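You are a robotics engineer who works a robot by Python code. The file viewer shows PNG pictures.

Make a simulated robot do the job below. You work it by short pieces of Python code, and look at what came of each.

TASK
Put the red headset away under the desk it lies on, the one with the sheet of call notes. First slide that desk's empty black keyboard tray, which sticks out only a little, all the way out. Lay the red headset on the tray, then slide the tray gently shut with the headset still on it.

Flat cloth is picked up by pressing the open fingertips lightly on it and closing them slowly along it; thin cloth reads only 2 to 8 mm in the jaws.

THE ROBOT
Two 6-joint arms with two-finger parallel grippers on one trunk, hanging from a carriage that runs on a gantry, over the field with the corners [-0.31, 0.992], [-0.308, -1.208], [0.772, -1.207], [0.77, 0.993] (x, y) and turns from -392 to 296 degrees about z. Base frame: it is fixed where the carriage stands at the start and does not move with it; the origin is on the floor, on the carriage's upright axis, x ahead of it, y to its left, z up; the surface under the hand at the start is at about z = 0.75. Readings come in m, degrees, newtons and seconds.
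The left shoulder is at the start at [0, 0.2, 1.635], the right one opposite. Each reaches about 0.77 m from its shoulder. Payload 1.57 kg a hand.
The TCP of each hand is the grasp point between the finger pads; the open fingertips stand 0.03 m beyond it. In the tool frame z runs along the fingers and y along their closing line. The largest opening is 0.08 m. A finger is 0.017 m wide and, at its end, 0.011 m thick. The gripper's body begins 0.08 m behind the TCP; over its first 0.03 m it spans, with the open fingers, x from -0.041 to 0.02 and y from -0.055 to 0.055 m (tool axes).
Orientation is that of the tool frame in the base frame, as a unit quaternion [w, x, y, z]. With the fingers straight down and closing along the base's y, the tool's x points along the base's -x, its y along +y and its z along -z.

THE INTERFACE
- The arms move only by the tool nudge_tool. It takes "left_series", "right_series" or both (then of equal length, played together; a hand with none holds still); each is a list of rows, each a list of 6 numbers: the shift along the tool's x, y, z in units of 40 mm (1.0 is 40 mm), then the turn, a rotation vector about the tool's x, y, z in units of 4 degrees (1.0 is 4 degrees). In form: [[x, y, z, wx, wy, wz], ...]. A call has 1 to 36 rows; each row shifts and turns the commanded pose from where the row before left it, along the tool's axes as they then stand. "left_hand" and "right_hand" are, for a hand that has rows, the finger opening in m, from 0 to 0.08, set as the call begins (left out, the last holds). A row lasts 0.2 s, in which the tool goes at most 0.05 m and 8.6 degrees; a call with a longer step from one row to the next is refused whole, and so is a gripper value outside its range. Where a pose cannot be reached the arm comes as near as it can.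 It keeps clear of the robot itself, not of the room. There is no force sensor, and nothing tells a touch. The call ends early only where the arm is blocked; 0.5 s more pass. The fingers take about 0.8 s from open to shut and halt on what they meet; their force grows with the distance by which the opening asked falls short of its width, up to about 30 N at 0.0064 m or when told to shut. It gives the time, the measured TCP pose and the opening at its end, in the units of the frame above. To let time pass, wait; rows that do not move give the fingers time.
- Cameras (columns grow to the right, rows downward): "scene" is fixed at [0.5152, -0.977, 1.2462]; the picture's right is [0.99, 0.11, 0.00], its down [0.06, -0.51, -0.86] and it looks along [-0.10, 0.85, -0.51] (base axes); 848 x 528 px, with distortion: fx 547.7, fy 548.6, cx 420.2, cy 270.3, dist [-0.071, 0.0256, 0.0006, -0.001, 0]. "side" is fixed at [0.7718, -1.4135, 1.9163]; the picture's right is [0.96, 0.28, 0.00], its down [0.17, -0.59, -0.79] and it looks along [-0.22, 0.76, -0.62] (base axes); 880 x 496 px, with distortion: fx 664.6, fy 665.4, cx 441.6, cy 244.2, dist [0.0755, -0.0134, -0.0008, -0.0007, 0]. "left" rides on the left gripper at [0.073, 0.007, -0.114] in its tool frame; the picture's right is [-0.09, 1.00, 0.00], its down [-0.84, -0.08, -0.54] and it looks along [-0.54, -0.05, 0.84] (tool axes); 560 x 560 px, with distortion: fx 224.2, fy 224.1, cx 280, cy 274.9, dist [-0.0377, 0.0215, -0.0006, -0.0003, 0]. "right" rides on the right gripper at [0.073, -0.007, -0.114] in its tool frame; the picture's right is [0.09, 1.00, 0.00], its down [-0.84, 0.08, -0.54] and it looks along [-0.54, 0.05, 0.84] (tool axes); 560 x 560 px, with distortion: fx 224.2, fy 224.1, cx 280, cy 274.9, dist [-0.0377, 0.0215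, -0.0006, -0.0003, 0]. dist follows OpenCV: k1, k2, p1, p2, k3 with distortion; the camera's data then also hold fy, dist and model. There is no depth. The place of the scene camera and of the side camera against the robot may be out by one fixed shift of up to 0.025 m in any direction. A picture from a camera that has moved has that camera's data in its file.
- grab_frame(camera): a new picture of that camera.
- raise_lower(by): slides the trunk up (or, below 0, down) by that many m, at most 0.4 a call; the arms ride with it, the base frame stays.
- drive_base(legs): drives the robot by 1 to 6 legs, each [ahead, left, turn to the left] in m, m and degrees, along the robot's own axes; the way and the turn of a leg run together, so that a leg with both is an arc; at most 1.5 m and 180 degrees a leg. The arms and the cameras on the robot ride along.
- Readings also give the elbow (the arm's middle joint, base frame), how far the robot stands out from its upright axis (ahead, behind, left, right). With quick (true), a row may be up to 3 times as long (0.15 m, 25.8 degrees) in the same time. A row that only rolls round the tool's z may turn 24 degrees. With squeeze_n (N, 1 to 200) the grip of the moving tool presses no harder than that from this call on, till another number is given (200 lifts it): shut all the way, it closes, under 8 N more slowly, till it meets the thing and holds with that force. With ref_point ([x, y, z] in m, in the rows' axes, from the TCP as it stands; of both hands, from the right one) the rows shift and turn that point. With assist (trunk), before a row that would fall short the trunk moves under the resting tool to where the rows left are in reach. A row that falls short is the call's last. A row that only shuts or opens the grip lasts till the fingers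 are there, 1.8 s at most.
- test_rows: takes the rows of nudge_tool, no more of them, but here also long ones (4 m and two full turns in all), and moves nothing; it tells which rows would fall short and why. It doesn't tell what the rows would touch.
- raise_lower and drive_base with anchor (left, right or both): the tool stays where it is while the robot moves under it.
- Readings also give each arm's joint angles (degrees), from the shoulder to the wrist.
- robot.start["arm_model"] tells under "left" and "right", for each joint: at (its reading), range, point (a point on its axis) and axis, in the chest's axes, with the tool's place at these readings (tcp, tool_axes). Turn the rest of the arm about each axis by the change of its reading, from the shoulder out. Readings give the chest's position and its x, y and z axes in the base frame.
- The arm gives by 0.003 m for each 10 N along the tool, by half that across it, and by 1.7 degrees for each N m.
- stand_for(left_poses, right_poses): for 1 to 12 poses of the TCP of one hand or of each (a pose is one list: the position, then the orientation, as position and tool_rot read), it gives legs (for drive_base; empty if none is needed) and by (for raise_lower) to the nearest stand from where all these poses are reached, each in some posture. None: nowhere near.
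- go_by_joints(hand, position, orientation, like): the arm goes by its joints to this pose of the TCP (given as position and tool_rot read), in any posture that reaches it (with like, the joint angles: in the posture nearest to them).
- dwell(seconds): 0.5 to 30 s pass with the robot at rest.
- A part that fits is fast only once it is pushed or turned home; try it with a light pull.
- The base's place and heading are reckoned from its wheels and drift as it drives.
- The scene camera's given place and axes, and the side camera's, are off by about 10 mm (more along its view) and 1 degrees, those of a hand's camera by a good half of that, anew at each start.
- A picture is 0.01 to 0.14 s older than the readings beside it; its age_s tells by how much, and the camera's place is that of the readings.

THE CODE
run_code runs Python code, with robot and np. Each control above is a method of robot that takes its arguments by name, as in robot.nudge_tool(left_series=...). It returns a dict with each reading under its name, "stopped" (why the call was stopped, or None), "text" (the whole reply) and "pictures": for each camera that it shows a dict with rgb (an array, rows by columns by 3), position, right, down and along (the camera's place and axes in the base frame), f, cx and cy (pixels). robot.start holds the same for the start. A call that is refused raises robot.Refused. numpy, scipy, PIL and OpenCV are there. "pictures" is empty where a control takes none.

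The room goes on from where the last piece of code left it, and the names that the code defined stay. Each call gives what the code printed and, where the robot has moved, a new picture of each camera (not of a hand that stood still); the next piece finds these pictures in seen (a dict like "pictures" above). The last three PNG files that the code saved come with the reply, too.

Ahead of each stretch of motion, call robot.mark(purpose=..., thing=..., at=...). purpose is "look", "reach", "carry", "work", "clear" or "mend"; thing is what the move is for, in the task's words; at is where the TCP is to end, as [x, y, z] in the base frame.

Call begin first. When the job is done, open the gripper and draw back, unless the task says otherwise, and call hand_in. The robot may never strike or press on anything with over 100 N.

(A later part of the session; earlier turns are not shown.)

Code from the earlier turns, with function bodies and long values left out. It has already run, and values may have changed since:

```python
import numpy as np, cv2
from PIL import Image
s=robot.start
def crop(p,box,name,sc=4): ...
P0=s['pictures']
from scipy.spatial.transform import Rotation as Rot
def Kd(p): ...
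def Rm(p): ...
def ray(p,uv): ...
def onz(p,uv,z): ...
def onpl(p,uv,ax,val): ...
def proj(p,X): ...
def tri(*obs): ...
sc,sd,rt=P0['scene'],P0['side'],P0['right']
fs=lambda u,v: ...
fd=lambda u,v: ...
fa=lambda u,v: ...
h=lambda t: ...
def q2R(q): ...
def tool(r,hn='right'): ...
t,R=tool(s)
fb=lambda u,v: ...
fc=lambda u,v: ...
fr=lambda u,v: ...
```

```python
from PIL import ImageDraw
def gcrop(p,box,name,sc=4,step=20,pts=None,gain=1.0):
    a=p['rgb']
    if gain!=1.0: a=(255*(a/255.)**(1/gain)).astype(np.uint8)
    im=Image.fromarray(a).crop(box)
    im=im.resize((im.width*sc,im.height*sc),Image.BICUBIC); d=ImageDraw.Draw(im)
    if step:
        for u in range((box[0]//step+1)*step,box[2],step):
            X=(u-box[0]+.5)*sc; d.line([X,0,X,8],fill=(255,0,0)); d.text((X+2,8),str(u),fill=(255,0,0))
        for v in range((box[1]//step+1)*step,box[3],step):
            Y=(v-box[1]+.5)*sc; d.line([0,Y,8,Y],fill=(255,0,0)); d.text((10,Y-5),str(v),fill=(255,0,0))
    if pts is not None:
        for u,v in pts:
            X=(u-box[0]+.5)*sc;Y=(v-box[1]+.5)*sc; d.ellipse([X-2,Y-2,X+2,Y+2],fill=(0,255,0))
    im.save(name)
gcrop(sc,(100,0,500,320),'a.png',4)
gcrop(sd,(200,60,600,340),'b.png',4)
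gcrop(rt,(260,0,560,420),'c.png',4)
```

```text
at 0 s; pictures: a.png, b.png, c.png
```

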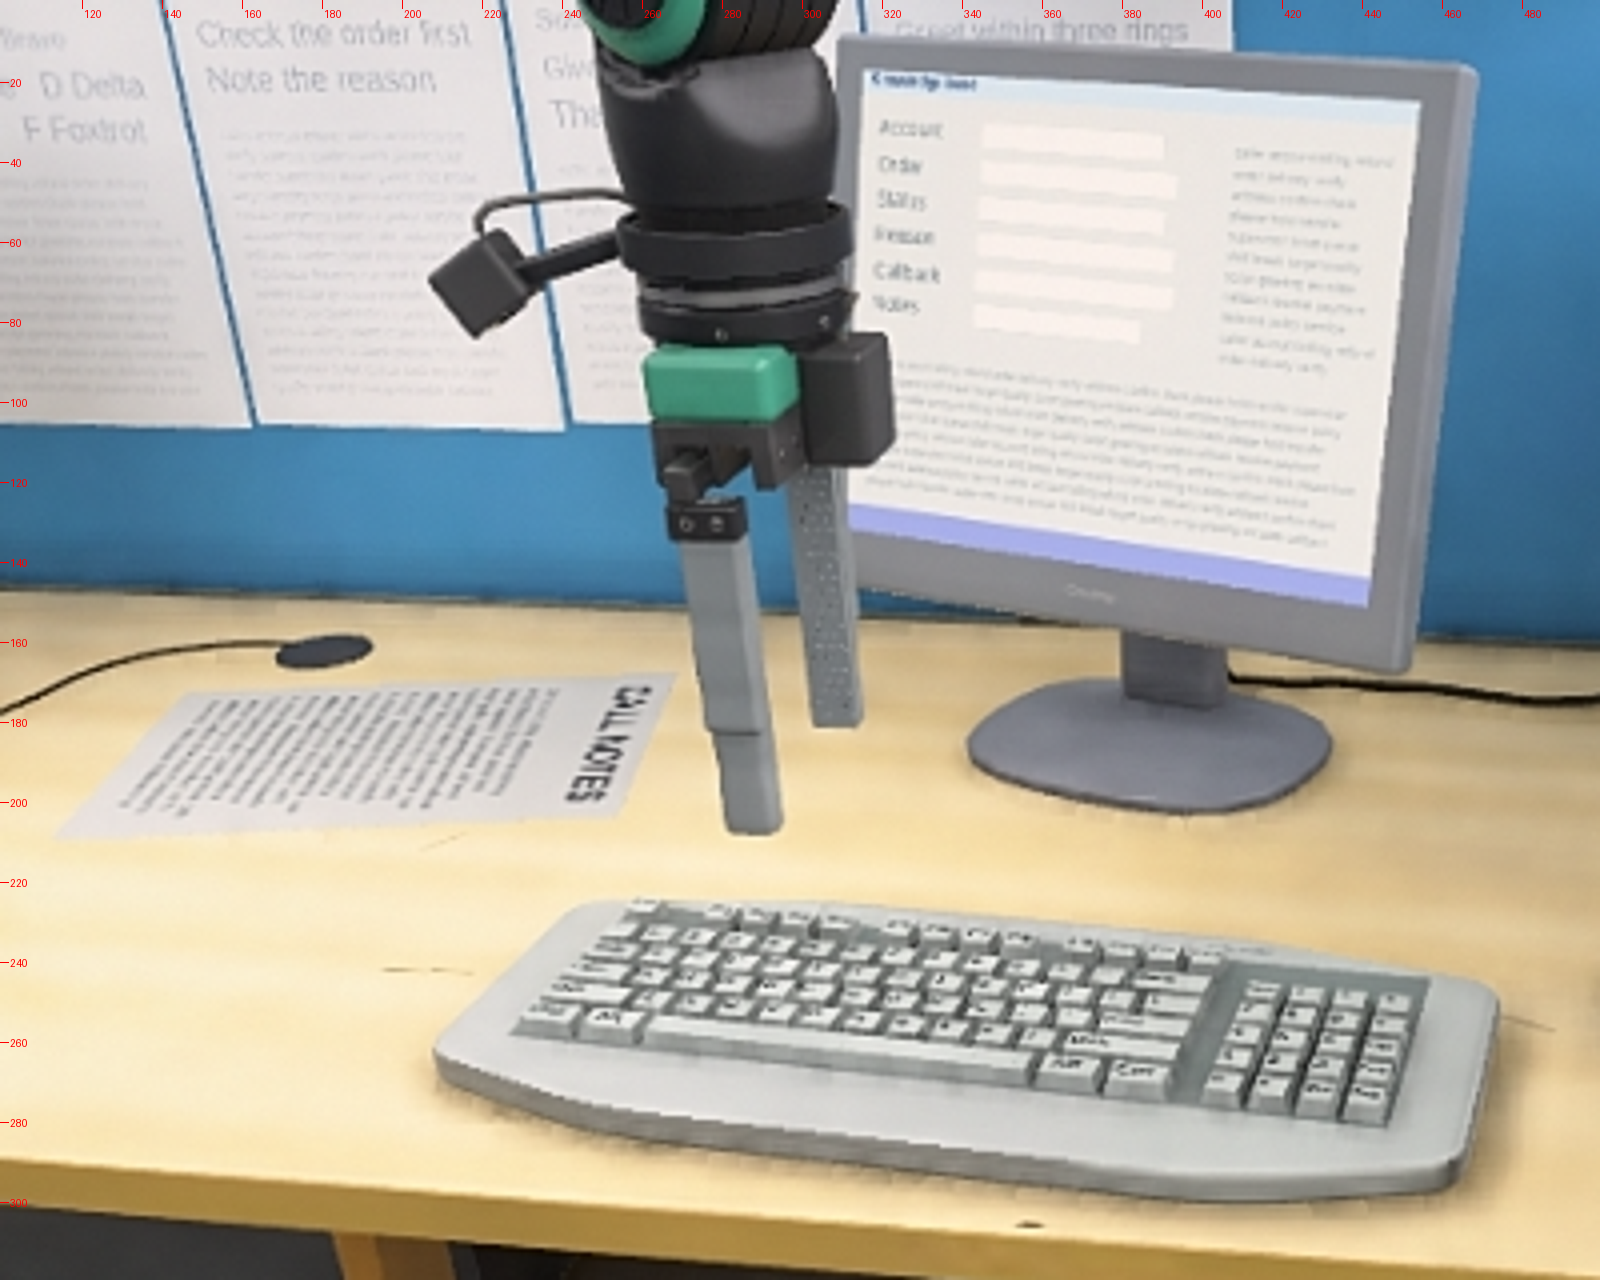

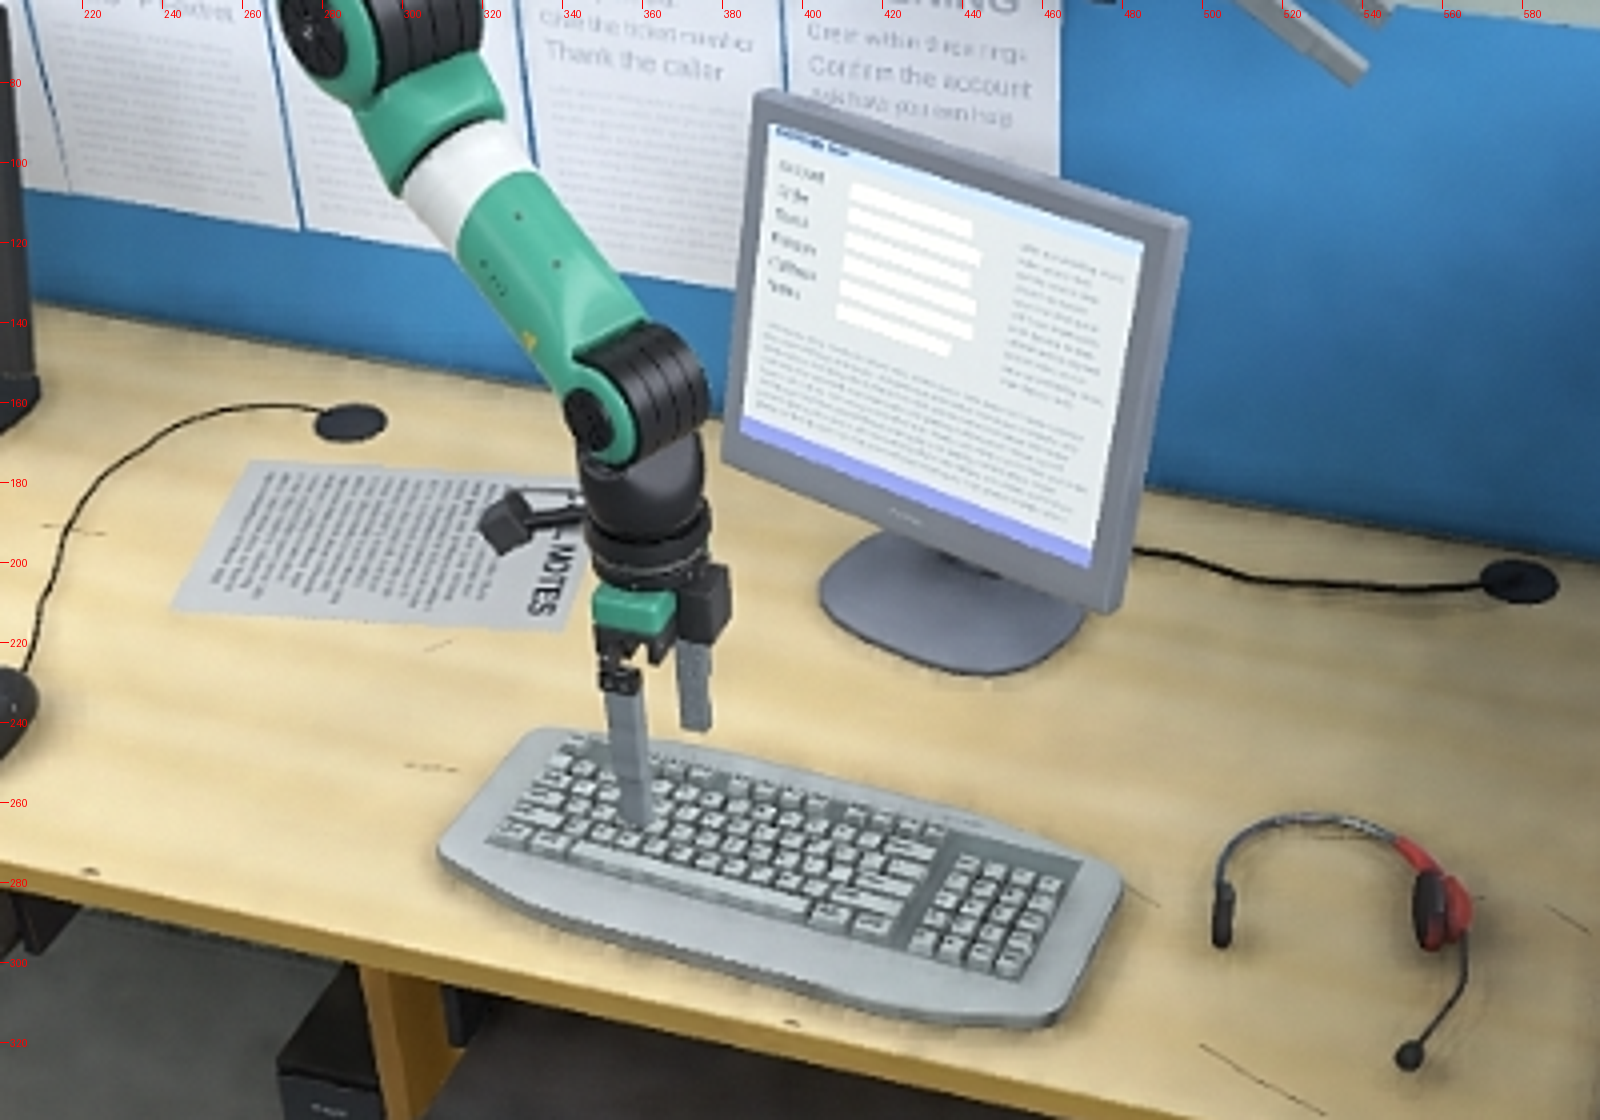

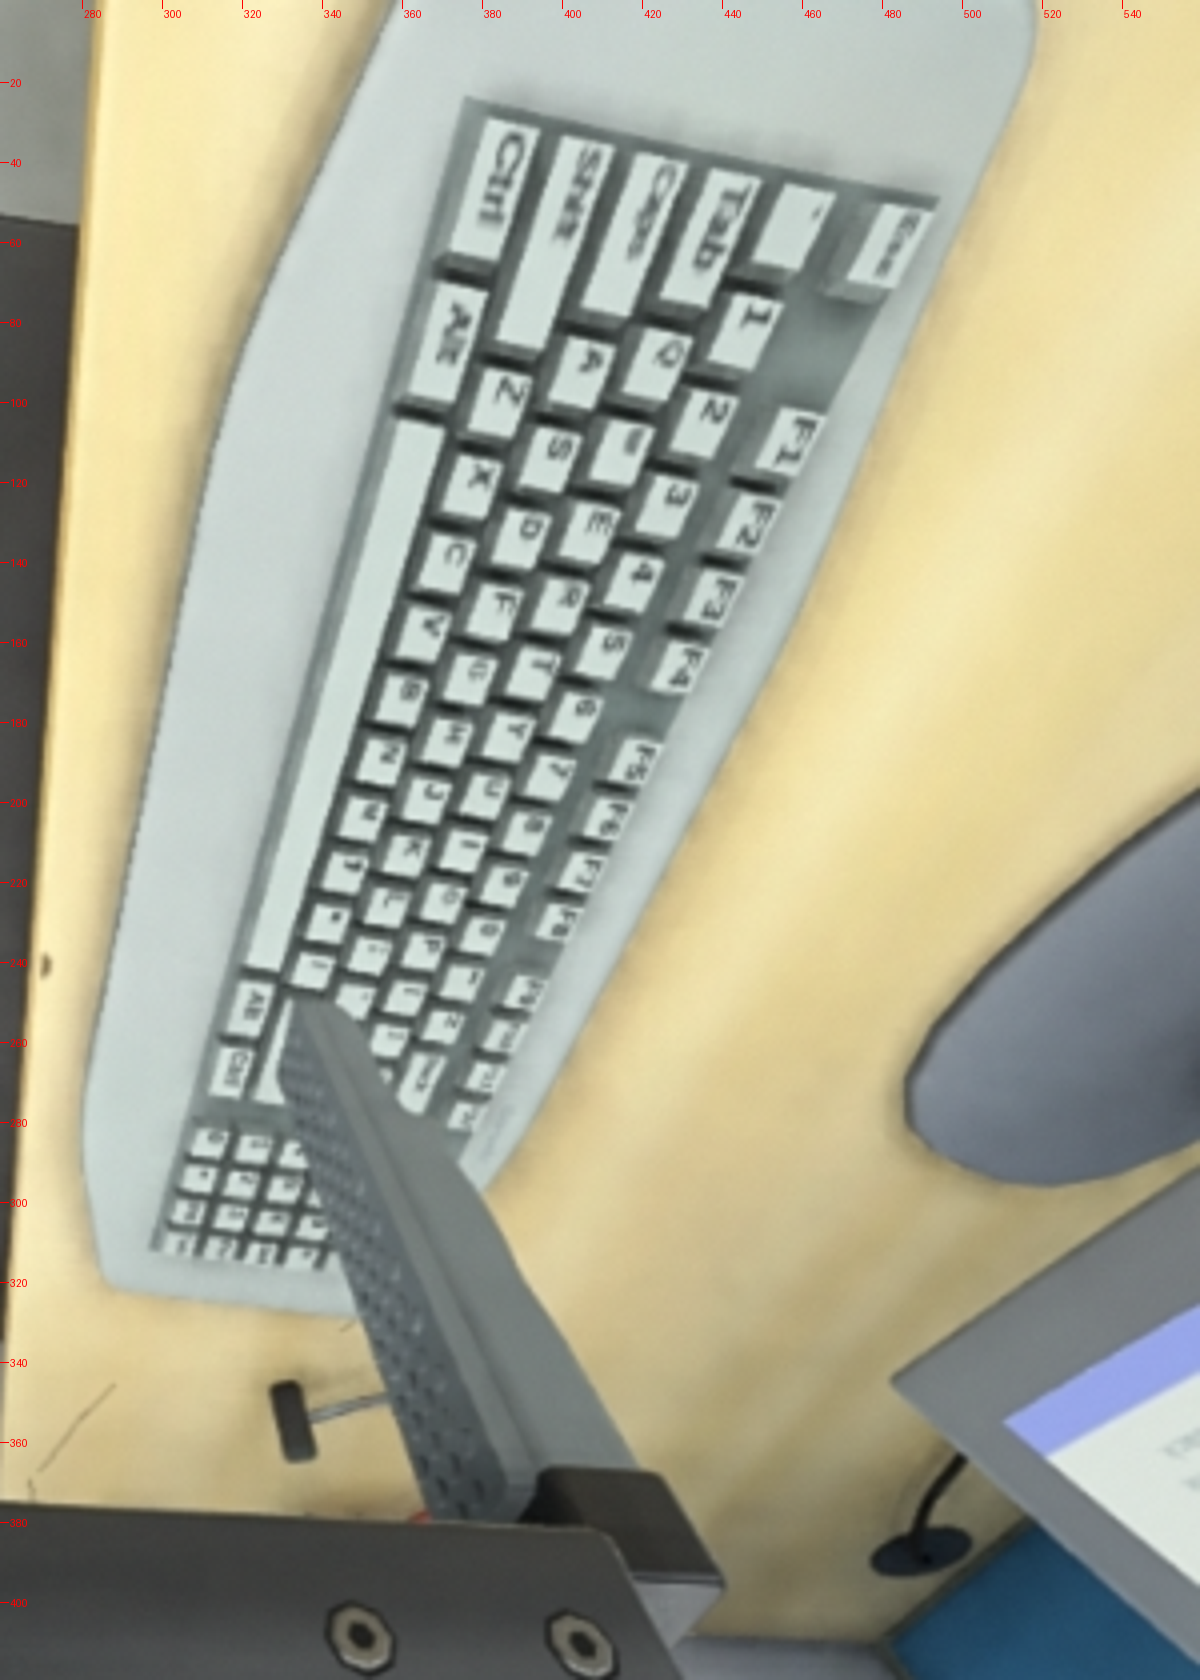

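```python
from scipy.optimize import least_squares
G=lambda x0,y0,k:(lambda u,v:(x0+u/k-.5,y0+v/k-.5))
A_,B_,C_=G(100,0,4),G(200,60,4),G(260,0,4)
lf=P0['left']
V={'sc0':('scene',sc),'sd0':('side',sd),'rt0':('right',rt),'lf0':('left',lf)}
OB={}
def ob(n,**k): OB.setdefault(n,{}).update(k)
ob('lipTL',sc0=h(fs(101,266)),sd0=h(fd(92,447)),rt0=fr(142,118))
ob('lipTR',sc0=h(fs(1225,372)),sd0=h(fd(973,652)),rt0=fr(155,1265))
ob('lipBR',sc0=h(fs(1217,415)),sd0=h(fd(967,686)))
ob('d_mark',sc0=A_(1029,1224),sd0=B_(792,1022),rt0=C_(45,966))
ob('d_scr2',sc0=h(fa(308,642)),sd0=h(fd(880,365)),rt0=C_(115,1384))
ob('d_scr2e',sc0=h(fa(652,746)),sd0=h(fd(1006,436)),rt0=C_(39,1471))
ob('d_scr',sc0=h(fa(970,758)),sd0=h(fd(1138,457)))
ob('d_cornerR',sc0=h(fs(1560,158)),sd0=h(fd(1268,524)))
ob('cornerRb',sc0=h(fs(1553,197)),sd0=h(fd(1260,550)))
ob('kFL',sc0=A_(509,1035),sd0=B_(484,842),rt0=C_(465,96))
ob('kFR',sc0=A_(1388,1127),sd0=B_(1020,982),rt0=C_(149,1250))
ob('kBR',sc0=A_(1431,977),sd0=B_(1083,861))
ob('monBR',sc0=A_(1368,607),sd0=B_(1088,569),rt0=C_(1003,1421))
ob('monBR2',sc0=A_(1371,578),sd0=B_(1092,549),rt0=C_(1049,1456))
ob('monTR',sc0=A_(1421,101),sd0=B_(1143,243))
ob('monTL',sc0=A_(864,69),sd0=B_(770,123))
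ob('d_grom1',sc0=A_(324,652),sd0=B_(350,423))
ob('d_grom2',sc0=(564.5,171.5),sd0=B_(1520,582),rt0=C_(921,1552))
ob('d_pap1',sc0=A_(53,838),sd0=B_(171,609))
ob('d_pap2',sc0=A_(181,694),sd0=B_(250,461))
ob('d_pap3',sc0=A_(617,817),sd0=B_(562,631))
ob('d_scr3',sc0=A_(384,969),sd0=B_(404,765))
ob('post1',sc0=A_(252,428),sd0=B_(299,231))
ob('mic',sc0=h(fa(801,600)),sd0=h(fd(1089,376)))
ob('redend',sc0=h(fa(565,250)),sd0=h(fd(1079,161)))
ob('brk',sc0=h(fs(1226,277)),sd0=h(fd(1018,567)))
ob('tpad',sc0=h(fa(277,382)),sd0=h(fd(903,234)),rt0=C_(293,1421))
tl,Rl=tool(s,'left')
fe=G(440,0,7)
KN=[('sc0',t+R@[0,-.050,.03],fb(345,891),.8),('sc0',t+R@[0,.040,.03],fb(472,730),.8),
    ('sd0',t+R@[0,-.050,.03],fc(409,744),.8),('sd0',t+R@[0,.040,.03],fc(513,578),.8),
    ('sd0',tl+Rl@[0,-.050,.03],fe(700,556),1),('sd0',tl+Rl@[0,.040,.03],fe(743,456),1),
    ('rt0',t+R@[.0075,-.040,.03],fr(87,882),3),('rt0',t+R@[.0075,.040,.03],fr(533,920),3)]
GR=['scene','side','right','left']
def corr(g,p,c):
    q=dict(p);M=Rm(p)
    M2=M@Rot.from_rotvec(c[3:]).as_matrix()
    q['position']=np.array(p['position'])+(c[:3] if g in GR[:2] else M@c[:3])
    q['right'],q['down'],q['along']=M2.T; return q
EXTRA=[]
DRIFT={}  # view -> stand name
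def BA(verbose=True):
    global CC,PT,ZD,DR
    names=[n for n in OB if len(OB[n])>1 or n.startswith('d_')]
    X0=[tri(*[(V[v][1],uv[:2]) for v,uv in OB[n].items()])[0] if len(OB[n])>1 else onz(V[list(OB[n])[0]][1],list(OB[n].values())[0],.75) for n in names]
    stands=sorted(set(DRIFT.values()));ns=len(stands)
    x0=np.r_[np.zeros(24),np.zeros(3),.75,np.zeros(3*ns),np.ravel(X0)]
    def un(x):
        return {g:x[6*i:6*i+6] for i,g in enumerate(GR)},x[24:27],x[27],dict(zip(stands,x[28:28+3*ns].reshape(-1,3))),dict(zip(names,x[28+3*ns:].reshape(-1,3)))
    def cams(C,D):
        W={}
        for v,(g,p) in V.items():
            q=corr(g,p,C[g])
            if v in DRIFT:
                d=D[DRIFT[v]];Rz=Rot.from_rotvec([0,0,d[2]]).as_matrix()
                q['position']=q['position']+[d[0],d[1],0]
                for k in('right','down','along'): q[k]=Rz@q[k]
            W[v]=q
        return W
    def f(x,rep=False):
        C,sh,zd,D,P=un(x);r=[];W=cams(C,D)
        for g in GR:
            if g in GR[:2]: r+=list((C[g][:3]-sh)/.007)+list(C[g][3:]/np.radians(.7))
            else: r+=list(C[g][:3]/.004)+list(C[g][3:]/np.radians(.5))
        r+=list(sh/.012)+[(zd-.75)/.01]
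        for d in D.values(): r+=list(d/[.006,.006,.006])
        for v in V:
            ns_=[n for n in names if v in OB[n]]
            if ns_:
                e=proj(W[v],[P[n] for n in ns_])-np.array([OB[n][v][:2] for n in ns_])
                r+=list(e.ravel()/.6)
                if rep:
                    for n,ee in zip(ns_,e):
                        if np.abs(ee).max()>1.0: print('res',v,n,ee.round(1))
        for n in names:
            if n.startswith('d_'): r.append((P[n][2]-zd)/.001)
        for v,X,uv,sg in KN:
            e=proj(W[v],X)[0]-uv; r+=list(e/sg)
            if rep: print('kn',v,e.round(1))
        for e in EXTRA: r+=list(np.atleast_1d(e(P)))
        return np.array(r)
    o=least_squares(f,x0,x_scale=.01,loss='soft_l1',f_scale=2)
    CC,sh,ZD,DR,PT=un(o.x)
    global W
    W=cams(CC,DR)
    if verbose:
        f(o.x,True)
        cov=np.linalg.pinv(o.jac.T@o.jac);sd_=np.sqrt(np.diag(cov))[28+3*ns:].reshape(-1,3)
        for g in GR: print(g,CC[g][:3].round(4),np.degrees(CC[g][3:]).round(2))
        print('zd',ZD,'cost',o.cost,DR)
        for n,e in zip(names,sd_): print(n,PT[n].round(4),e.round(4))
EXTRA=[lambda P:(P['lipTL'][2]-P['lipTR'][2])/.001, lambda P:(P['lipBR']-P['lipTR'])[:2]/.001, lambda P:(P['cornerRb']-P['d_cornerR'])[:2]/.001]
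BA()
```

```text
kn sc0 [-0.1 -0.2]
kn sc0 [-0.2  0.2]
kn sd0 [ 0.3 -0.1]
kn sd0 [-0.   0.3]
kn sd0 [-0.2 -0.4]
kn sd0 [ 0.1 -0.4]
kn rt0 [ 1.  -0.4]
kn rt0 [-0.6 -0.5]
scene [-0.0171  0.0002 -0.0217] [-0.31 -0.62 -0.49]
side [-0.0122 -0.005  -0.0114] [-0.24 -0.09 -0.43]
right [ 0.0014 -0.0023 -0.0061] [-0.38  0.21 -0.02]
left [0. 0. 0.] [ 0. -0. -0.]
zd 0.7510403565420787 cost 12.392035122018427 {}
lipTL [ 0.0835 -0.3859  0.6573] [0.0017 0.002  0.002 ]
lipTR [ 0.6523 -0.3855  0.657 ] [0.002  0.0024 0.0021]
lipBR [ 0.6525 -0.3855  0.6275] [0.002  0.0026 0.0026]
d_mark [ 0.3185 -0.3175  0.7511] [0.0011 0.0017 0.0016]
d_scr2 [ 0.5642 -0.2614  0.751 ] [0.0015 0.0022 0.0017]
d_scr2e [ 0.648  -0.2972  0.751 ] [0.0018 0.0024 0.0018]
d_scr [ 0.7261 -0.292   0.7511] [0.0021 0.0029 0.0019]
d_cornerR [ 0.8036 -0.3222  0.751 ] [0.0024 0.0029 0.0019]
cornerRb [ 0.8042 -0.3226  0.7286] [0.0024 0.003  0.0024]
kFL [ 0.0766 -0.2341  0.7675] [0.0016 0.0019 0.0021]
kFR [ 0.4482 -0.2595  0.7685] [0.0012 0.0019 0.0017]
kBR [ 0.4565 -0.139   0.7701] [0.0015 0.0065 0.0043]
monBR [0.4093 0.0415 0.8724] [0.0016 0.0028 0.0018]
monBR2 [0.4102 0.0464 0.8855] [0.0016 0.0028 0.0018]
monTR [0.4249 0.0895 1.0962] [0.0017 0.0054 0.002 ]
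monTL [0.1369 0.1815 1.0963] [0.0029 0.0063 0.0023]
d_grom1 [-0.2628  0.2345  0.751 ] [0.0057 0.0061 0.0019]
d_grom2 [0.6848 0.2916 0.7512] [0.0027 0.0045 0.002 ]
d_pap1 [-0.2675 -0.0422  0.751 ] [0.005  0.0045 0.0019]
d_pap2 [-0.3133  0.1571  0.7511] [0.0059 0.0057 0.0019]
d_pap3 [0.0191 0.0182 0.7509] [0.0032 0.0041 0.0019]
d_scr3 [-0.0223 -0.1577  0.7511] [0.003  0.0034 0.0019]
post1 [-0.3394  0.3308  0.8643] [0.0078 0.0102 0.0043]
mic [ 0.6884 -0.2508  0.7676] [0.002  0.0048 0.0035]
redend [ 0.6488 -0.0473  0.7612] [0.0019 0.0061 0.0039]
brk [ 0.6653 -0.2956  0.6384] [0.0021 0.0054 0.0049]
tpad [ 0.556  -0.1682  0.7752] [0.0015 0.0024 0.0019]
at 0 s; pictures: none, as the robot has not moved
```

```python
S,D,RT,LF=W['sc0'],W['sd0'],W['rt0'],W['lf0']
print('partition end inner edge scene',[onpl(S,uv,0,.806).round(3) for uv in[(847,75),(669,527)]])
print('partition side',[onpl(D,uv,0,.806).round(3) for uv in[(571,495),(632,262),(655,65)]])
print('back top',[onpl(D,uv,1,.37).round(3) for uv in[(650,66),(530,55)]])
print('left tray',[onz(D,uv,.657).round(3) for uv in[(157,348),(0,304)]], 'right tray',[onz(D,uv,.657).round(3) for uv in[(685,405),(879,455)]])
print('chair',[onz(D,uv,.48).round(3) for uv in[(92,390),(60,365),(0,355),(60,450)]],onz(D,(120,455),0).round(3))
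print('chair2',[onz(RT,uv,.05).round(3) for uv in[(35,350),(88,360),(22,310),(84,330)]])
print('lip inner',[onz(RT,fr(*uv),.657).round(4) for uv in[(142,125),(165,120),(146,700),(168,700),(152,1250),(166,1250)]])
gcrop(sd,(0,220,260,380),'a.png',6,gain=1.6)
gcrop(sd,(620,350,880,496),'b.png',6,gain=1.6)
gcrop(sc,(170,290,290,400),'c.png',10,gain=1.8)
```

```text
partition end inner edge scene [array([ 0.806, -0.456,  1.133]), array([ 0.806, -0.454,  0.488])]
partition side [array([ 0.806, -0.442,  0.393]), array([ 0.806, -0.703,  1.347]), array([0.806, 0.101, 1.285])]
back top [array([0.802, 0.37 , 1.172]), array([0.48 , 0.37 , 1.164])]
left tray [array([-0.25 , -0.51 ,  0.657]), array([-0.732, -0.489,  0.657])] right tray [array([ 1.016, -0.308,  0.657]), array([ 1.403, -0.318,  0.657])]
chair [array([-0.462, -0.558,  0.48 ]), array([-0.604, -0.509,  0.48 ]), array([-0.784, -0.523,  0.48 ]), array([-0.409, -0.732,  0.48 ])] [-0.607 -0.465  0.   ]
chair2 [array([ 1.637, -1.922,  0.05 ]), array([ 1.726, -1.6  ,  0.05 ]), array([ 1.245, -1.808,  0.05 ]), array([ 1.396, -1.505,  0.05 ])]
lip inner [array([ 0.085 , -0.3862,  0.657 ]), array([ 0.0831, -0.3784,  0.657 ]), array([ 0.2761, -0.3869,  0.657 ]), array([ 0.2752, -0.3769,  0.657 ]), array([ 0.6364, -0.3873,  0.657 ]), array([ 0.6355, -0.3779,  0.657 ])]
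at 0 s; pictures: a.png, b.png, c.png
```

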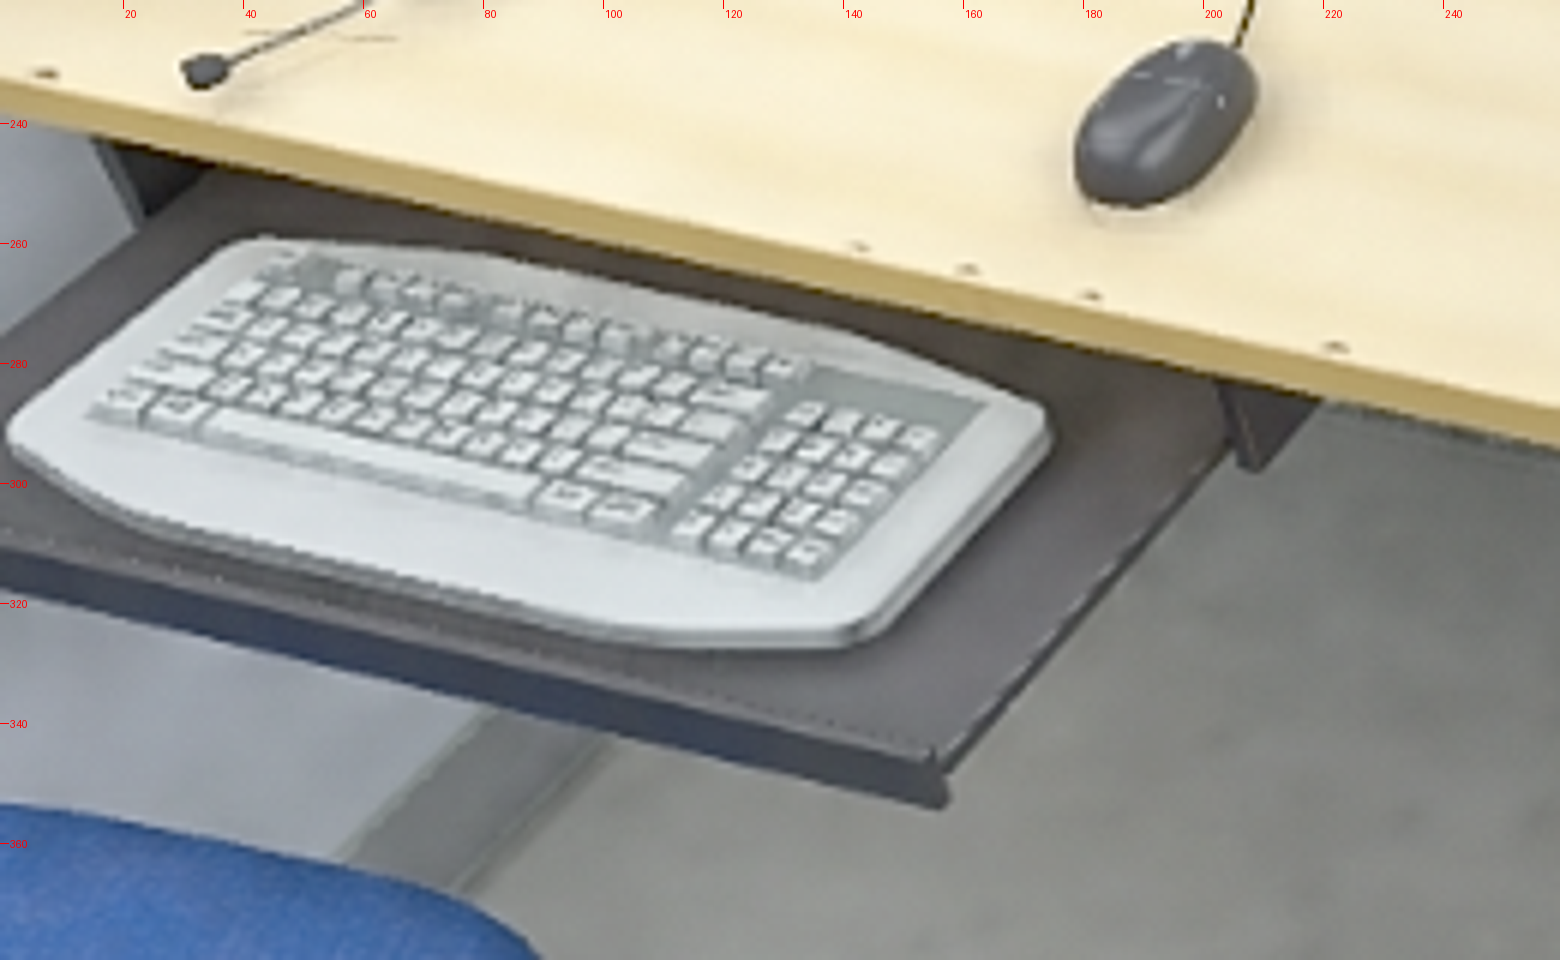

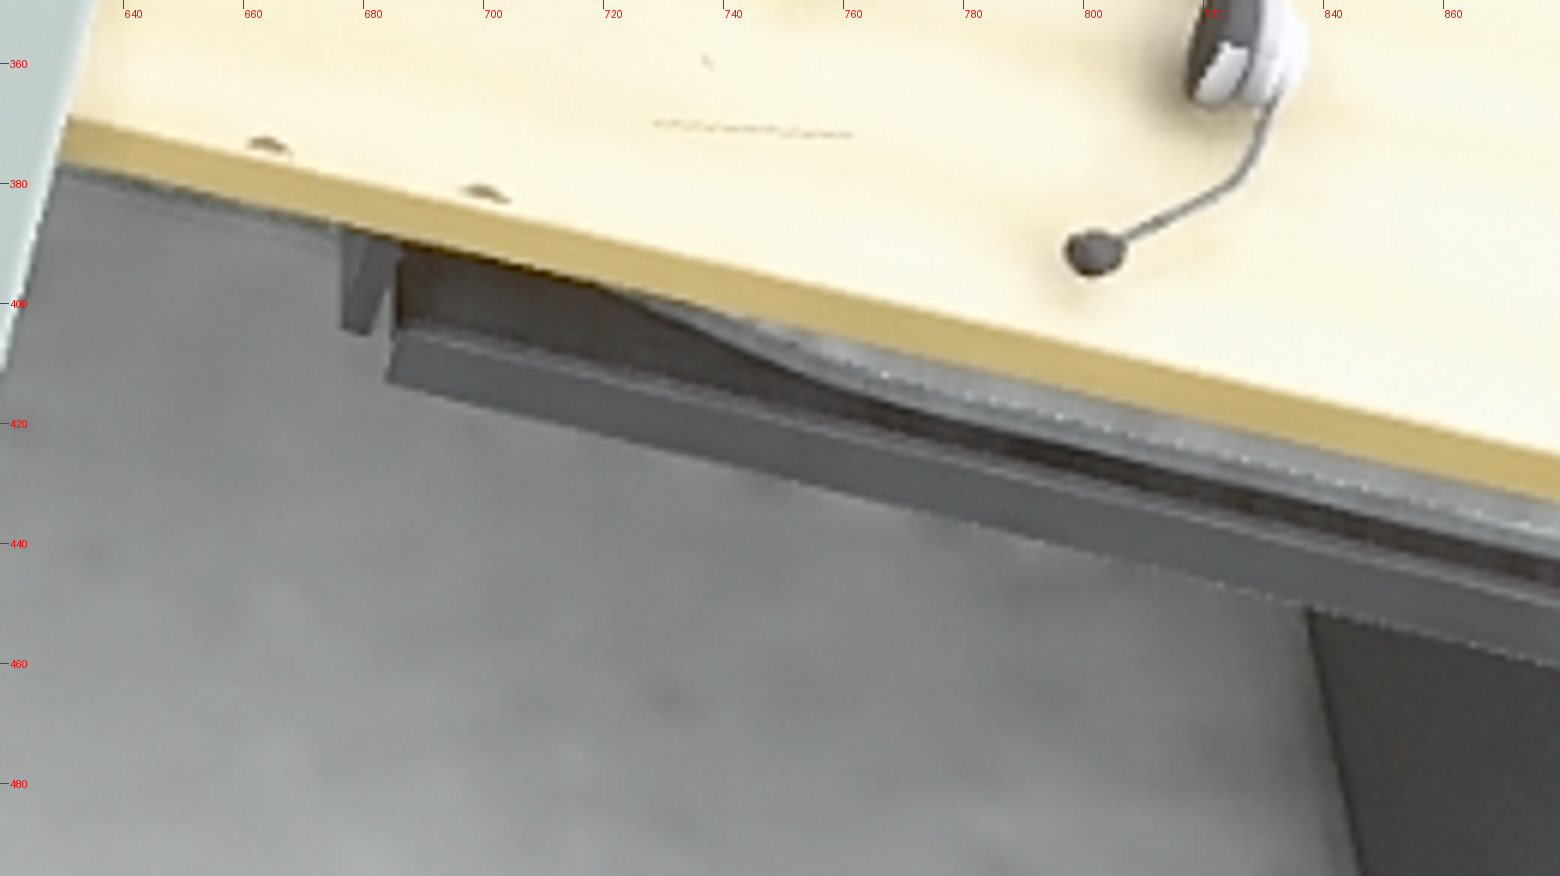

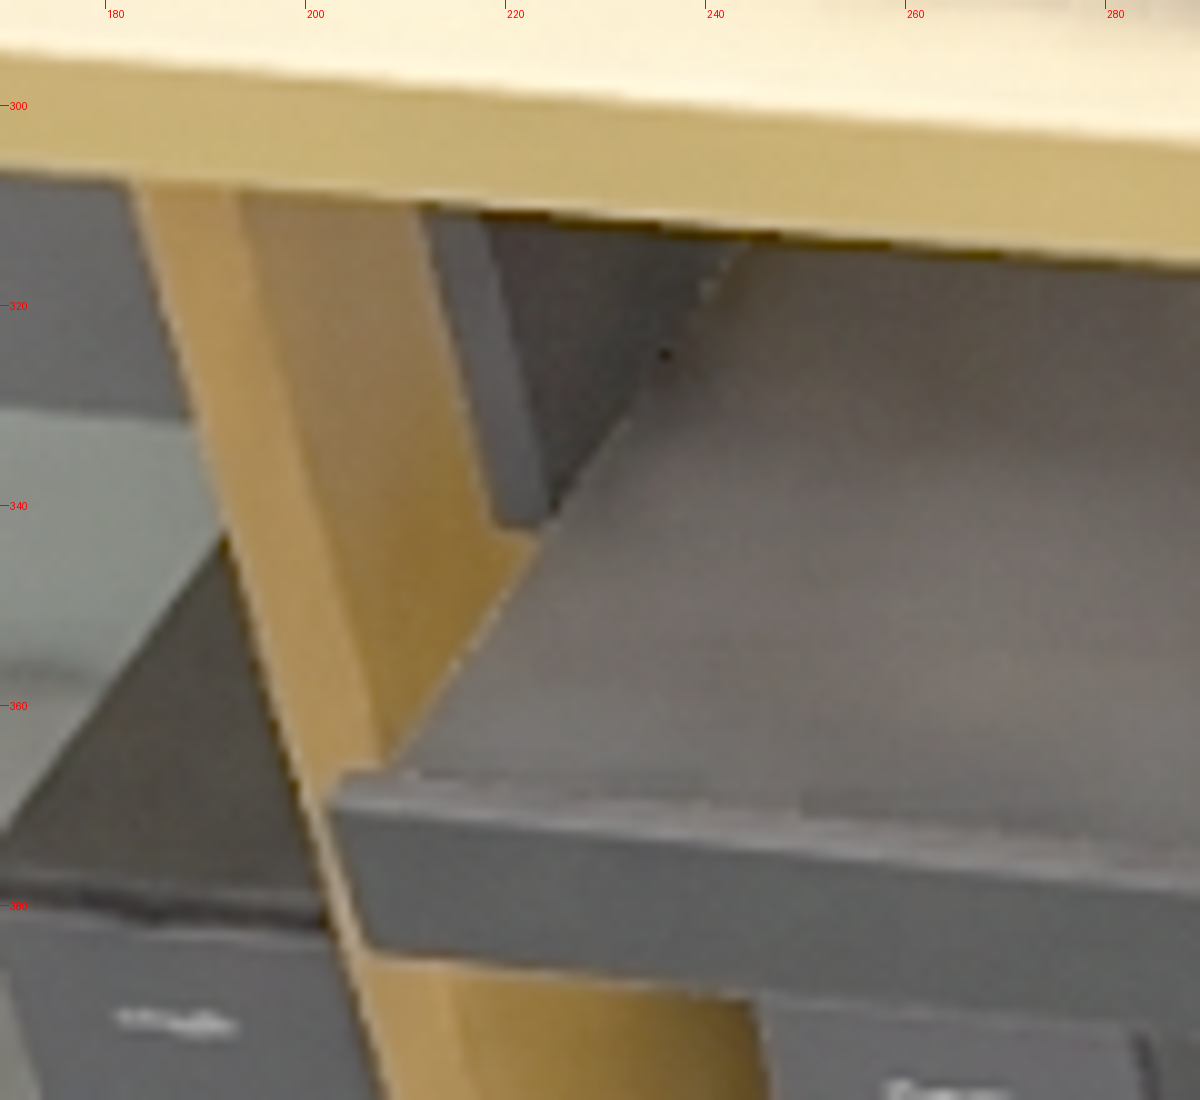

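```python
c_=G(170,290,10)
def plane(p,a,b):
    o,v1=ray(p,a);_,v2=ray(p,b);n=np.cross(v1,v2);n/=np.linalg.norm(n);return n,n@o
n,dd=plane(RT,fr(177,128),fr(317,146))
for uv in [c_(390,765),c_(540,535),c_(745,245)]:
    o,v=ray(S,uv);print((o+v*(dd-n@o)/(n@v)).round(4),onpl(S,uv,0,.0835).round(4))
for uv in [fs(1213,350),fs(1193,180)]: print(onpl(S,h(uv),0,.6523).round(4))
print('cup')
for nm,a,b in [('cushion face c',fa(692,335),fd(1103,230)),('cup c',fa(730,333),fd(1122,230)),('dome',fa(803,330),fd(1151,232)),('boom root',fa(803,365),fd(1143,262)),('boom bend',fa(848,460),fd(1143,298)),('top',fa(745,310),fd(1119,230))]:
    print(nm,tri((S,h(a)),(D,h(b))),onz(S,h(a),.777).round(4))
gcrop(sc,(560,215,620,275),'a.png',16,step=10,gain=1.5)
gcrop(sd,(535,260,585,310),'b.png',18,step=10,gain=1.5)
AM=s['arm_model']
def FK(hn,q):
    m=AM[hn];Rr=np.eye(3);tt=np.zeros(3);pts=[]
    for i in range(7):
        a=np.array(m['axis'][i]);p=np.array(m['point'][i]);pts.append(Rr@p+tt)
        if np.linalg.norm(a)<.5: continue
        Ri=Rot.from_rotvec(a/np.linalg.norm(a)*np.radians(q[i]-m['at'][i])).as_matrix()
        tt=tt+Rr@(p-Ri@p);Rr=Rr@Ri
    return Rr@np.array(m['tcp'])+tt,Rr@np.array(m['tool_axes']).T,np.array(pts)
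IDX=[0,1,3,4,5,6]
def IK(hn,p,Rt,chest,hd,q0):
    Rz=Rot.from_euler('z',hd,degrees=True).as_matrix()
    p=Rz.T@(np.array(p)-chest);Rt=Rz.T@Rt;rg=np.array(AM[hn]['range'])[IDX]
    def f(x):
        q=np.zeros(7);q[IDX]=x;a,b,_=FK(hn,q)
        return np.r_[(a-p)*1000,Rot.from_matrix(b.T@Rt).as_rotvec()*200]
    o=least_squares(f,np.clip(np.array(q0,float)[IDX],rg[:,0]+.01,rg[:,1]-.01),bounds=(rg[:,0],rg[:,1]))
    q=np.zeros(7);q[IDX]=o.x
    return q,np.linalg.norm(o.fun),FK(hn,q)[2]@Rz.T+chest
print(FK('left',AM['left']['at'])[:2])
```

```text
[ 0.0828 -0.3692  0.6482] [ 0.0835 -0.3702  0.6492]
[ 0.0828 -0.3124  0.6494] [ 0.0835 -0.3135  0.6504]
[ 0.0816 -0.2242  0.6458] [ 0.0835 -0.2277  0.6484]
[ 0.6523 -0.3527  0.6394]
[ 0.6523 -0.2309  0.6515]
cup
cushion face c (array([ 0.6757, -0.127 ,  0.7759]), [0.0007, 0.0007]) [ 0.6749 -0.128   0.777 ]
cup c (array([ 0.6872, -0.1225,  0.775 ]), [0.0006, 0.0006]) [ 0.686  -0.1253  0.777 ]
dome (array([ 0.7059, -0.1256,  0.7799]), [0.0003, 0.0003]) [ 0.7074 -0.1206  0.777 ]
boom root (array([ 0.7033, -0.1532,  0.7811]), [0.0025, 0.0025]) [ 0.7041 -0.1417  0.777 ]
boom bend (array([ 0.7107, -0.1782,  0.7698]), [0.0019, 0.0019]) [ 0.708  -0.1938  0.777 ]
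top (array([ 0.6861, -0.1428,  0.7928]), [0.0012, 0.0012]) [ 0.6924 -0.1104  0.777 ]
(array([ 0.5195,  0.1996, -0.4202]), array([[-5.402e-01,  1.000e-04,  8.415e-01],
       [ 1.000e-04,  1.000e+00,  0.000e+00],
       [-8.415e-01,  1.000e-04, -5.402e-01]]))
at 0 s; pictures: a.png, b.png
```

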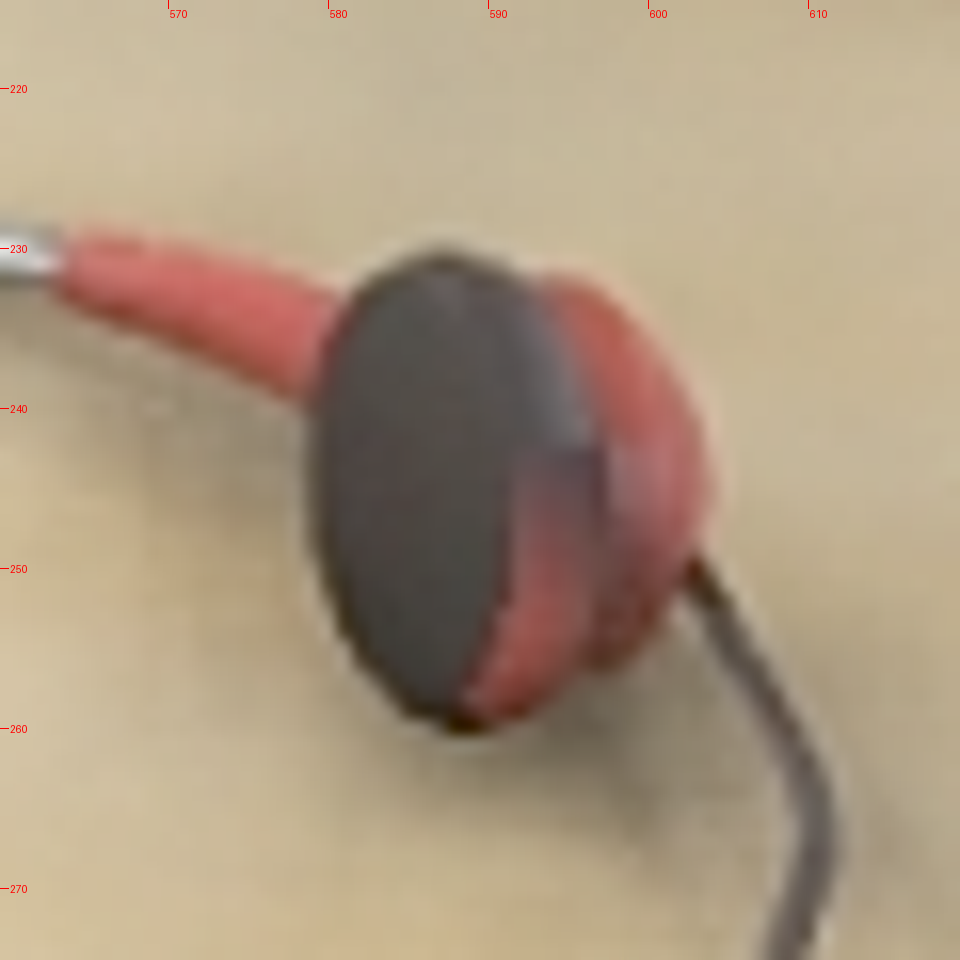

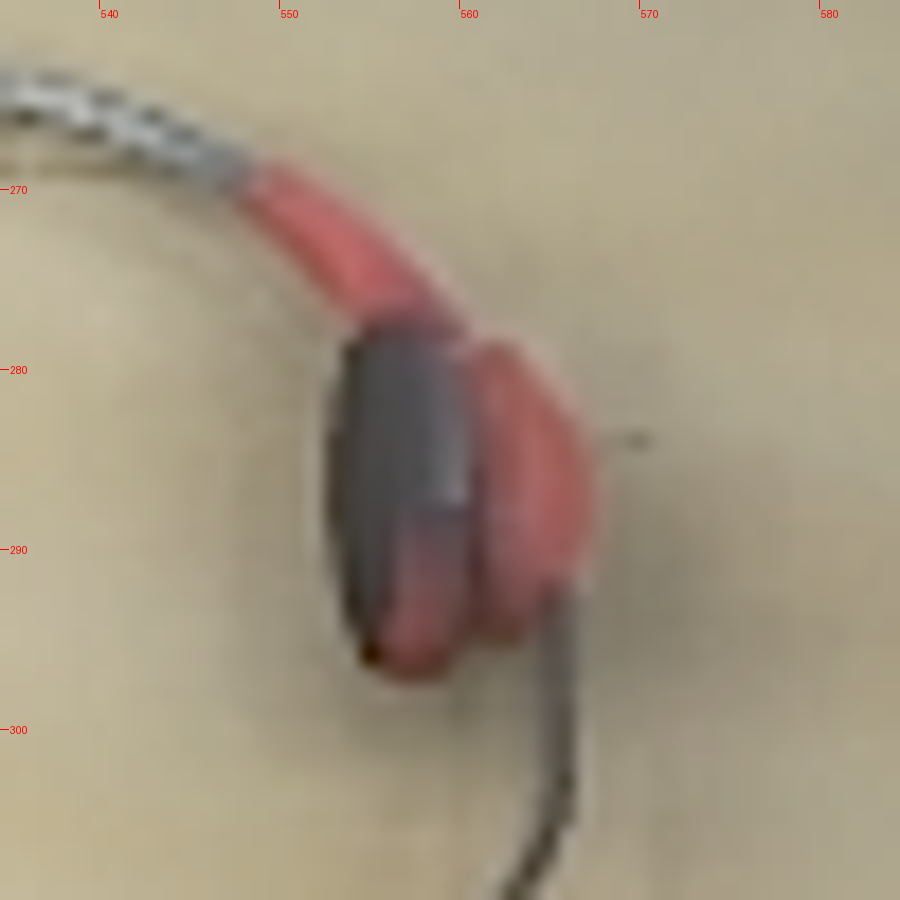

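```python
RD=np.diag([-1.,1,-1])
def Ori(yaw=0,tx=0,ty=0):
    # tx: lean of the fingers toward the hand's front (+x at yaw 0); ty: toward its left (+y at yaw 0)
    return Rot.from_euler('z',yaw,degrees=True).as_matrix()@Rot.from_euler('x',ty,degrees=True).as_matrix()@Rot.from_euler('y',-tx,degrees=True).as_matrix()@RD
print(Ori(0,20,0)[:,2],Ori(0,0,20)[:,2])
def chain(poses,Sh,hd,q=(0,12,0,45,0,-50,0),pr=True):
    chest=np.array(Sh)-0.1996*np.array([-np.sin(np.radians(hd)),np.cos(np.radians(hd)),0])
    out=[]
    for p,Rt in poses:
        q,e,pts=IK('left',p,Rt,chest,hd,q);out.append((q,e))
        if pr: print(np.round(p,3),q[IDX].round(0),round(e,1),'elb',pts[3].round(2))
    return out
for Sh in [(.2,-.5,1.385),(.22,-.5,1.39),(.25,-.5,1.40)]:
    print('pull',Sh)
    chain([([.37,-.381,.72],Ori()),([.37,-.381,.70],Ori())]+[([.37,y,.68],Ori()) for y in(-.381,-.45,-.52,-.6,-.66)],Sh,0)
for Sh in [(.58,-.38,1.46),(.55,-.33,1.47)]:
    print('pick',Sh)
    chain([([.69,-.124,z],Ori(108,15)) for z in(.88,.84,.79)],Sh,0,q=(60,12,0,45,0,-50,0))
for Sh in [(.2,-.58,1.37),(.2,-.65,1.35),(.2,-.7,1.33)]:
    print('place/push',Sh)
    chain([([.42,-.52,z],Ori(0,15)) for z in(.78,.69)]+[([.42,-.67,.72],Ori(0,15,20))]+[([.40,y,.665],Ori(0,15,40)) for y in(-.66,-.58,-.5,-.42,-.34)],Sh,0)
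```

```text
[ 0.34202014  0.         -0.93969262] [ 0.          0.34202014 -0.93969262]
pull (0.2, -0.5, 1.385)
[ 0.37  -0.381  0.72 ] [ 35.  -5.  63.   0. -55. -35.] 19.6 elb [ 0.21 -0.49  1.08]
[ 0.37  -0.381  0.7  ] [ 35.  -1.  56.   0. -55. -35.] 4.1 elb [ 0.22 -0.48  1.08]
[ 0.37  -0.381  0.68 ] [ 35.   4.  45.   0. -49. -35.] 0.0 elb [ 0.24 -0.47  1.08]
[ 0.37 -0.45  0.68] [ 16.  -3.  53.   0. -50. -16.] 0.0 elb [ 0.22 -0.5   1.08]
[ 0.37 -0.52  0.68] [ -7.  -4.  55.   0. -50.   7.] 0.0 elb [ 0.21 -0.5   1.08]
[ 0.37 -0.6   0.68] [-30.   1.  48.   0. -50.  30.] 0.0 elb [ 0.23 -0.52  1.08]
[ 0.37 -0.66  0.68] [-43.  11.  35.   0. -45.  43.] 0.0 elb [ 0.27 -0.56  1.09]
pull (0.22, -0.5, 1.39)
[ 0.37  -0.381  0.72 ] [ 38.  -7.  65.   0. -55. -38.] 16.1 elb [ 0.22 -0.5   1.09]
[ 0.37  -0.381  0.7  ] [ 38.  -3.  58.   0. -55. -38.] 1.1 elb [ 0.23 -0.49  1.09]
[ 0.37  -0.381  0.68 ] [ 38.   1.  46.   0. -48. -38.] 0.0 elb [ 0.25 -0.48  1.09]
[ 0.37 -0.45  0.68] [ 18.  -6.  54.   0. -49. -18.] 0.0 elb [ 0.22 -0.5   1.09]
[ 0.37 -0.52  0.68] [ -8.  -7.  56.   0. -49.   8.] 0.0 elb [ 0.22 -0.5   1.09]
[ 0.37 -0.6   0.68] [-34.  -1.  49.   0. -48.  34.] 0.0 elb [ 0.24 -0.52  1.09]
[ 0.37 -0.66  0.68] [-47.   8.  36.   0. -45.  47.] 0.0 elb [ 0.27 -0.56  1.1 ]
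pull (0.25, -0.5, 1.4)
[ 0.37  -0.381  0.72 ] [ 45.  -9.  66.   0. -55. -45.] 8.6 elb [ 0.24 -0.51  1.1 ]
[ 0.37  -0.381  0.7  ] [ 45.  -6.  58.   0. -52. -45.] 0.0 elb [ 0.25 -0.5   1.1 ]
[ 0.37  -0.381  0.68 ] [ 45.  -1.  45.   0. -44. -45.] 0.0 elb [ 0.27 -0.48  1.1 ]
[ 0.37 -0.45  0.68] [ 23.  -8.  53.   0. -45. -23.] 0.0 elb [ 0.24 -0.5   1.1 ]
[ 0.37 -0.52  0.68] [ -9. -10.  55.   0. -45.   9.] 0.0 elb [ 0.23 -0.5   1.1 ]
[ 0.37 -0.6   0.68] [-40.  -4.  48.   0. -45.  40.] 0.0 elb [ 0.26 -0.51  1.1 ]
[ 0.37 -0.66  0.68] [-53.   7.  35.   0. -41.  53.] 0.0 elb [ 0.29 -0.56  1.1 ]
pick (0.58, -0.38, 1.46)
[ 0.69  -0.124  0.88 ] [ 60. -11.  86. -12. -55.  52.] 44.0 elb [ 0.57 -0.4   1.16]
[ 0.69  -0.124  0.84 ] [ 59.  -4.  73. -13. -55.  55.] 21.7 elb [ 0.59 -0.37  1.16]
[ 0.69  -0.124  0.79 ] [ 57.   4.  53. -15. -49.  60.] 0.0 elb [ 0.61 -0.33  1.16]
pick (0.55, -0.33, 1.47)
[ 0.69  -0.124  0.88 ] [ 47. -14.  87. -14. -55.  66.] 45.2 elb [ 0.52 -0.36  1.17]
[ 0.69  -0.124  0.84 ] [ 45.  -7.  74. -15. -55.  70.] 23.4 elb [ 0.55 -0.33  1.17]
[ 0.69  -0.124  0.79 ] [ 44.   2.  53. -18. -50.  75.] 0.0 elb [ 0.58 -0.3   1.17]
place/push (0.2, -0.58, 1.37)
[ 0.42 -0.52  0.78] [ 19. -20.  94.   5. -55. -21.] 23.2 elb [ 0.13 -0.6   1.07]
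[ 0.42 -0.52  0.69] [ 20.  -7.  64.   8. -43. -25.] 0.0 elb [ 0.2  -0.58  1.07]
[ 0.42 -0.67  0.72] [-43.   3.  50. -30. -55.  57.] 28.6 elb [ 0.24 -0.61  1.07]
[ 0.4   -0.66   0.665] [-54.  19.  12. -39. -55.  77.] 41.7 elb [ 0.28 -0.69  1.1 ]
[ 0.4   -0.58   0.665] [-42.  13.  14. -49. -52.  75.] 24.2 elb [ 0.28 -0.65  1.08]
[ 0.4   -0.5    0.665] [-20.   9.  14. -67. -44.  73.] 14.2 elb [ 0.28 -0.61  1.08]
[ 0.4   -0.42   0.665] [ 11.   9.  14. -94. -33.  71.] 12.7 elb [ 0.28 -0.57  1.08]
[ 0.4   -0.34   0.665] [  37.   12.   14. -118.  -20.   70.] 21.1 elb [ 0.28 -0.52  1.08]
place/push (0.2, -0.65, 1.35)
[ 0.42 -0.52  0.78] [ 36. -17.  94.   9. -55. -39.] 41.6 elb [ 0.15 -0.68  1.05]
[ 0.42 -0.52  0.69] [ 39.  -4.  66.  12. -51. -45.] 0.0 elb [ 0.21 -0.64  1.05]
[ 0.42 -0.67  0.72] [-26. -12.  75. -28. -55.  36.] 25.1 elb [ 0.17 -0.64  1.05]
[ 0.4   -0.66   0.665] [-45.  17.  11. -47. -55.  77.] 12.0 elb [ 0.28 -0.73  1.07]
[ 0.4   -0.58   0.665] [-26.  12.  12. -63. -49.  75.] 0.0 elb [ 0.28 -0.69  1.06]
[ 0.4   -0.5    0.665] [  4.   3.  29. -78. -38.  57.] 0.0 elb [ 0.25 -0.65  1.05]
[ 0.4   -0.42   0.665] [  33.   12.   14. -114.  -24.   70.] 2.6 elb [ 0.28 -0.6   1.06]
[ 0.4   -0.34   0.665] [  51.   17.   14. -127.  -12.   68.] 20.3 elb [ 0.28 -0.55  1.07]
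place/push (0.2, -0.7, 1.33)
[ 0.42 -0.52  0.78] [ 45. -14.  94.  11. -55. -48.] 57.9 elb [ 0.17 -0.73  1.03]
[ 0.42 -0.52  0.69] [ 48.   0.  66.  13. -55. -54.] 7.4 elb [ 0.22 -0.67  1.03]
[ 0.42 -0.67  0.72] [-11. -17.  86. -25. -55.  20.] 19.0 elb [ 0.14 -0.69  1.03]
[ 0.4   -0.66   0.665] [-36.  19.   2. -58. -52.  81.] 8.5 elb [ 0.3  -0.78  1.05]
[ 0.4   -0.58   0.665] [-11.  15.   2. -82. -45.  81.] 16.2 elb [ 0.31 -0.72  1.05]
[ 0.4   -0.5    0.665] [  21.   16.    2. -113.  -35.   82.] 14.7 elb [ 0.31 -0.66  1.05]
[ 0.4   -0.42   0.665] [  45.   21.    2. -137.  -23.   84.] 1.9 elb [ 0.3  -0.6   1.06]
[ 0.4   -0.34   0.665] [  58.   22.   14. -126.   -7.   60.] 20.2 elb [ 0.28 -0.58  1.06]
at 0 s; pictures: none, as the robot has not moved
```

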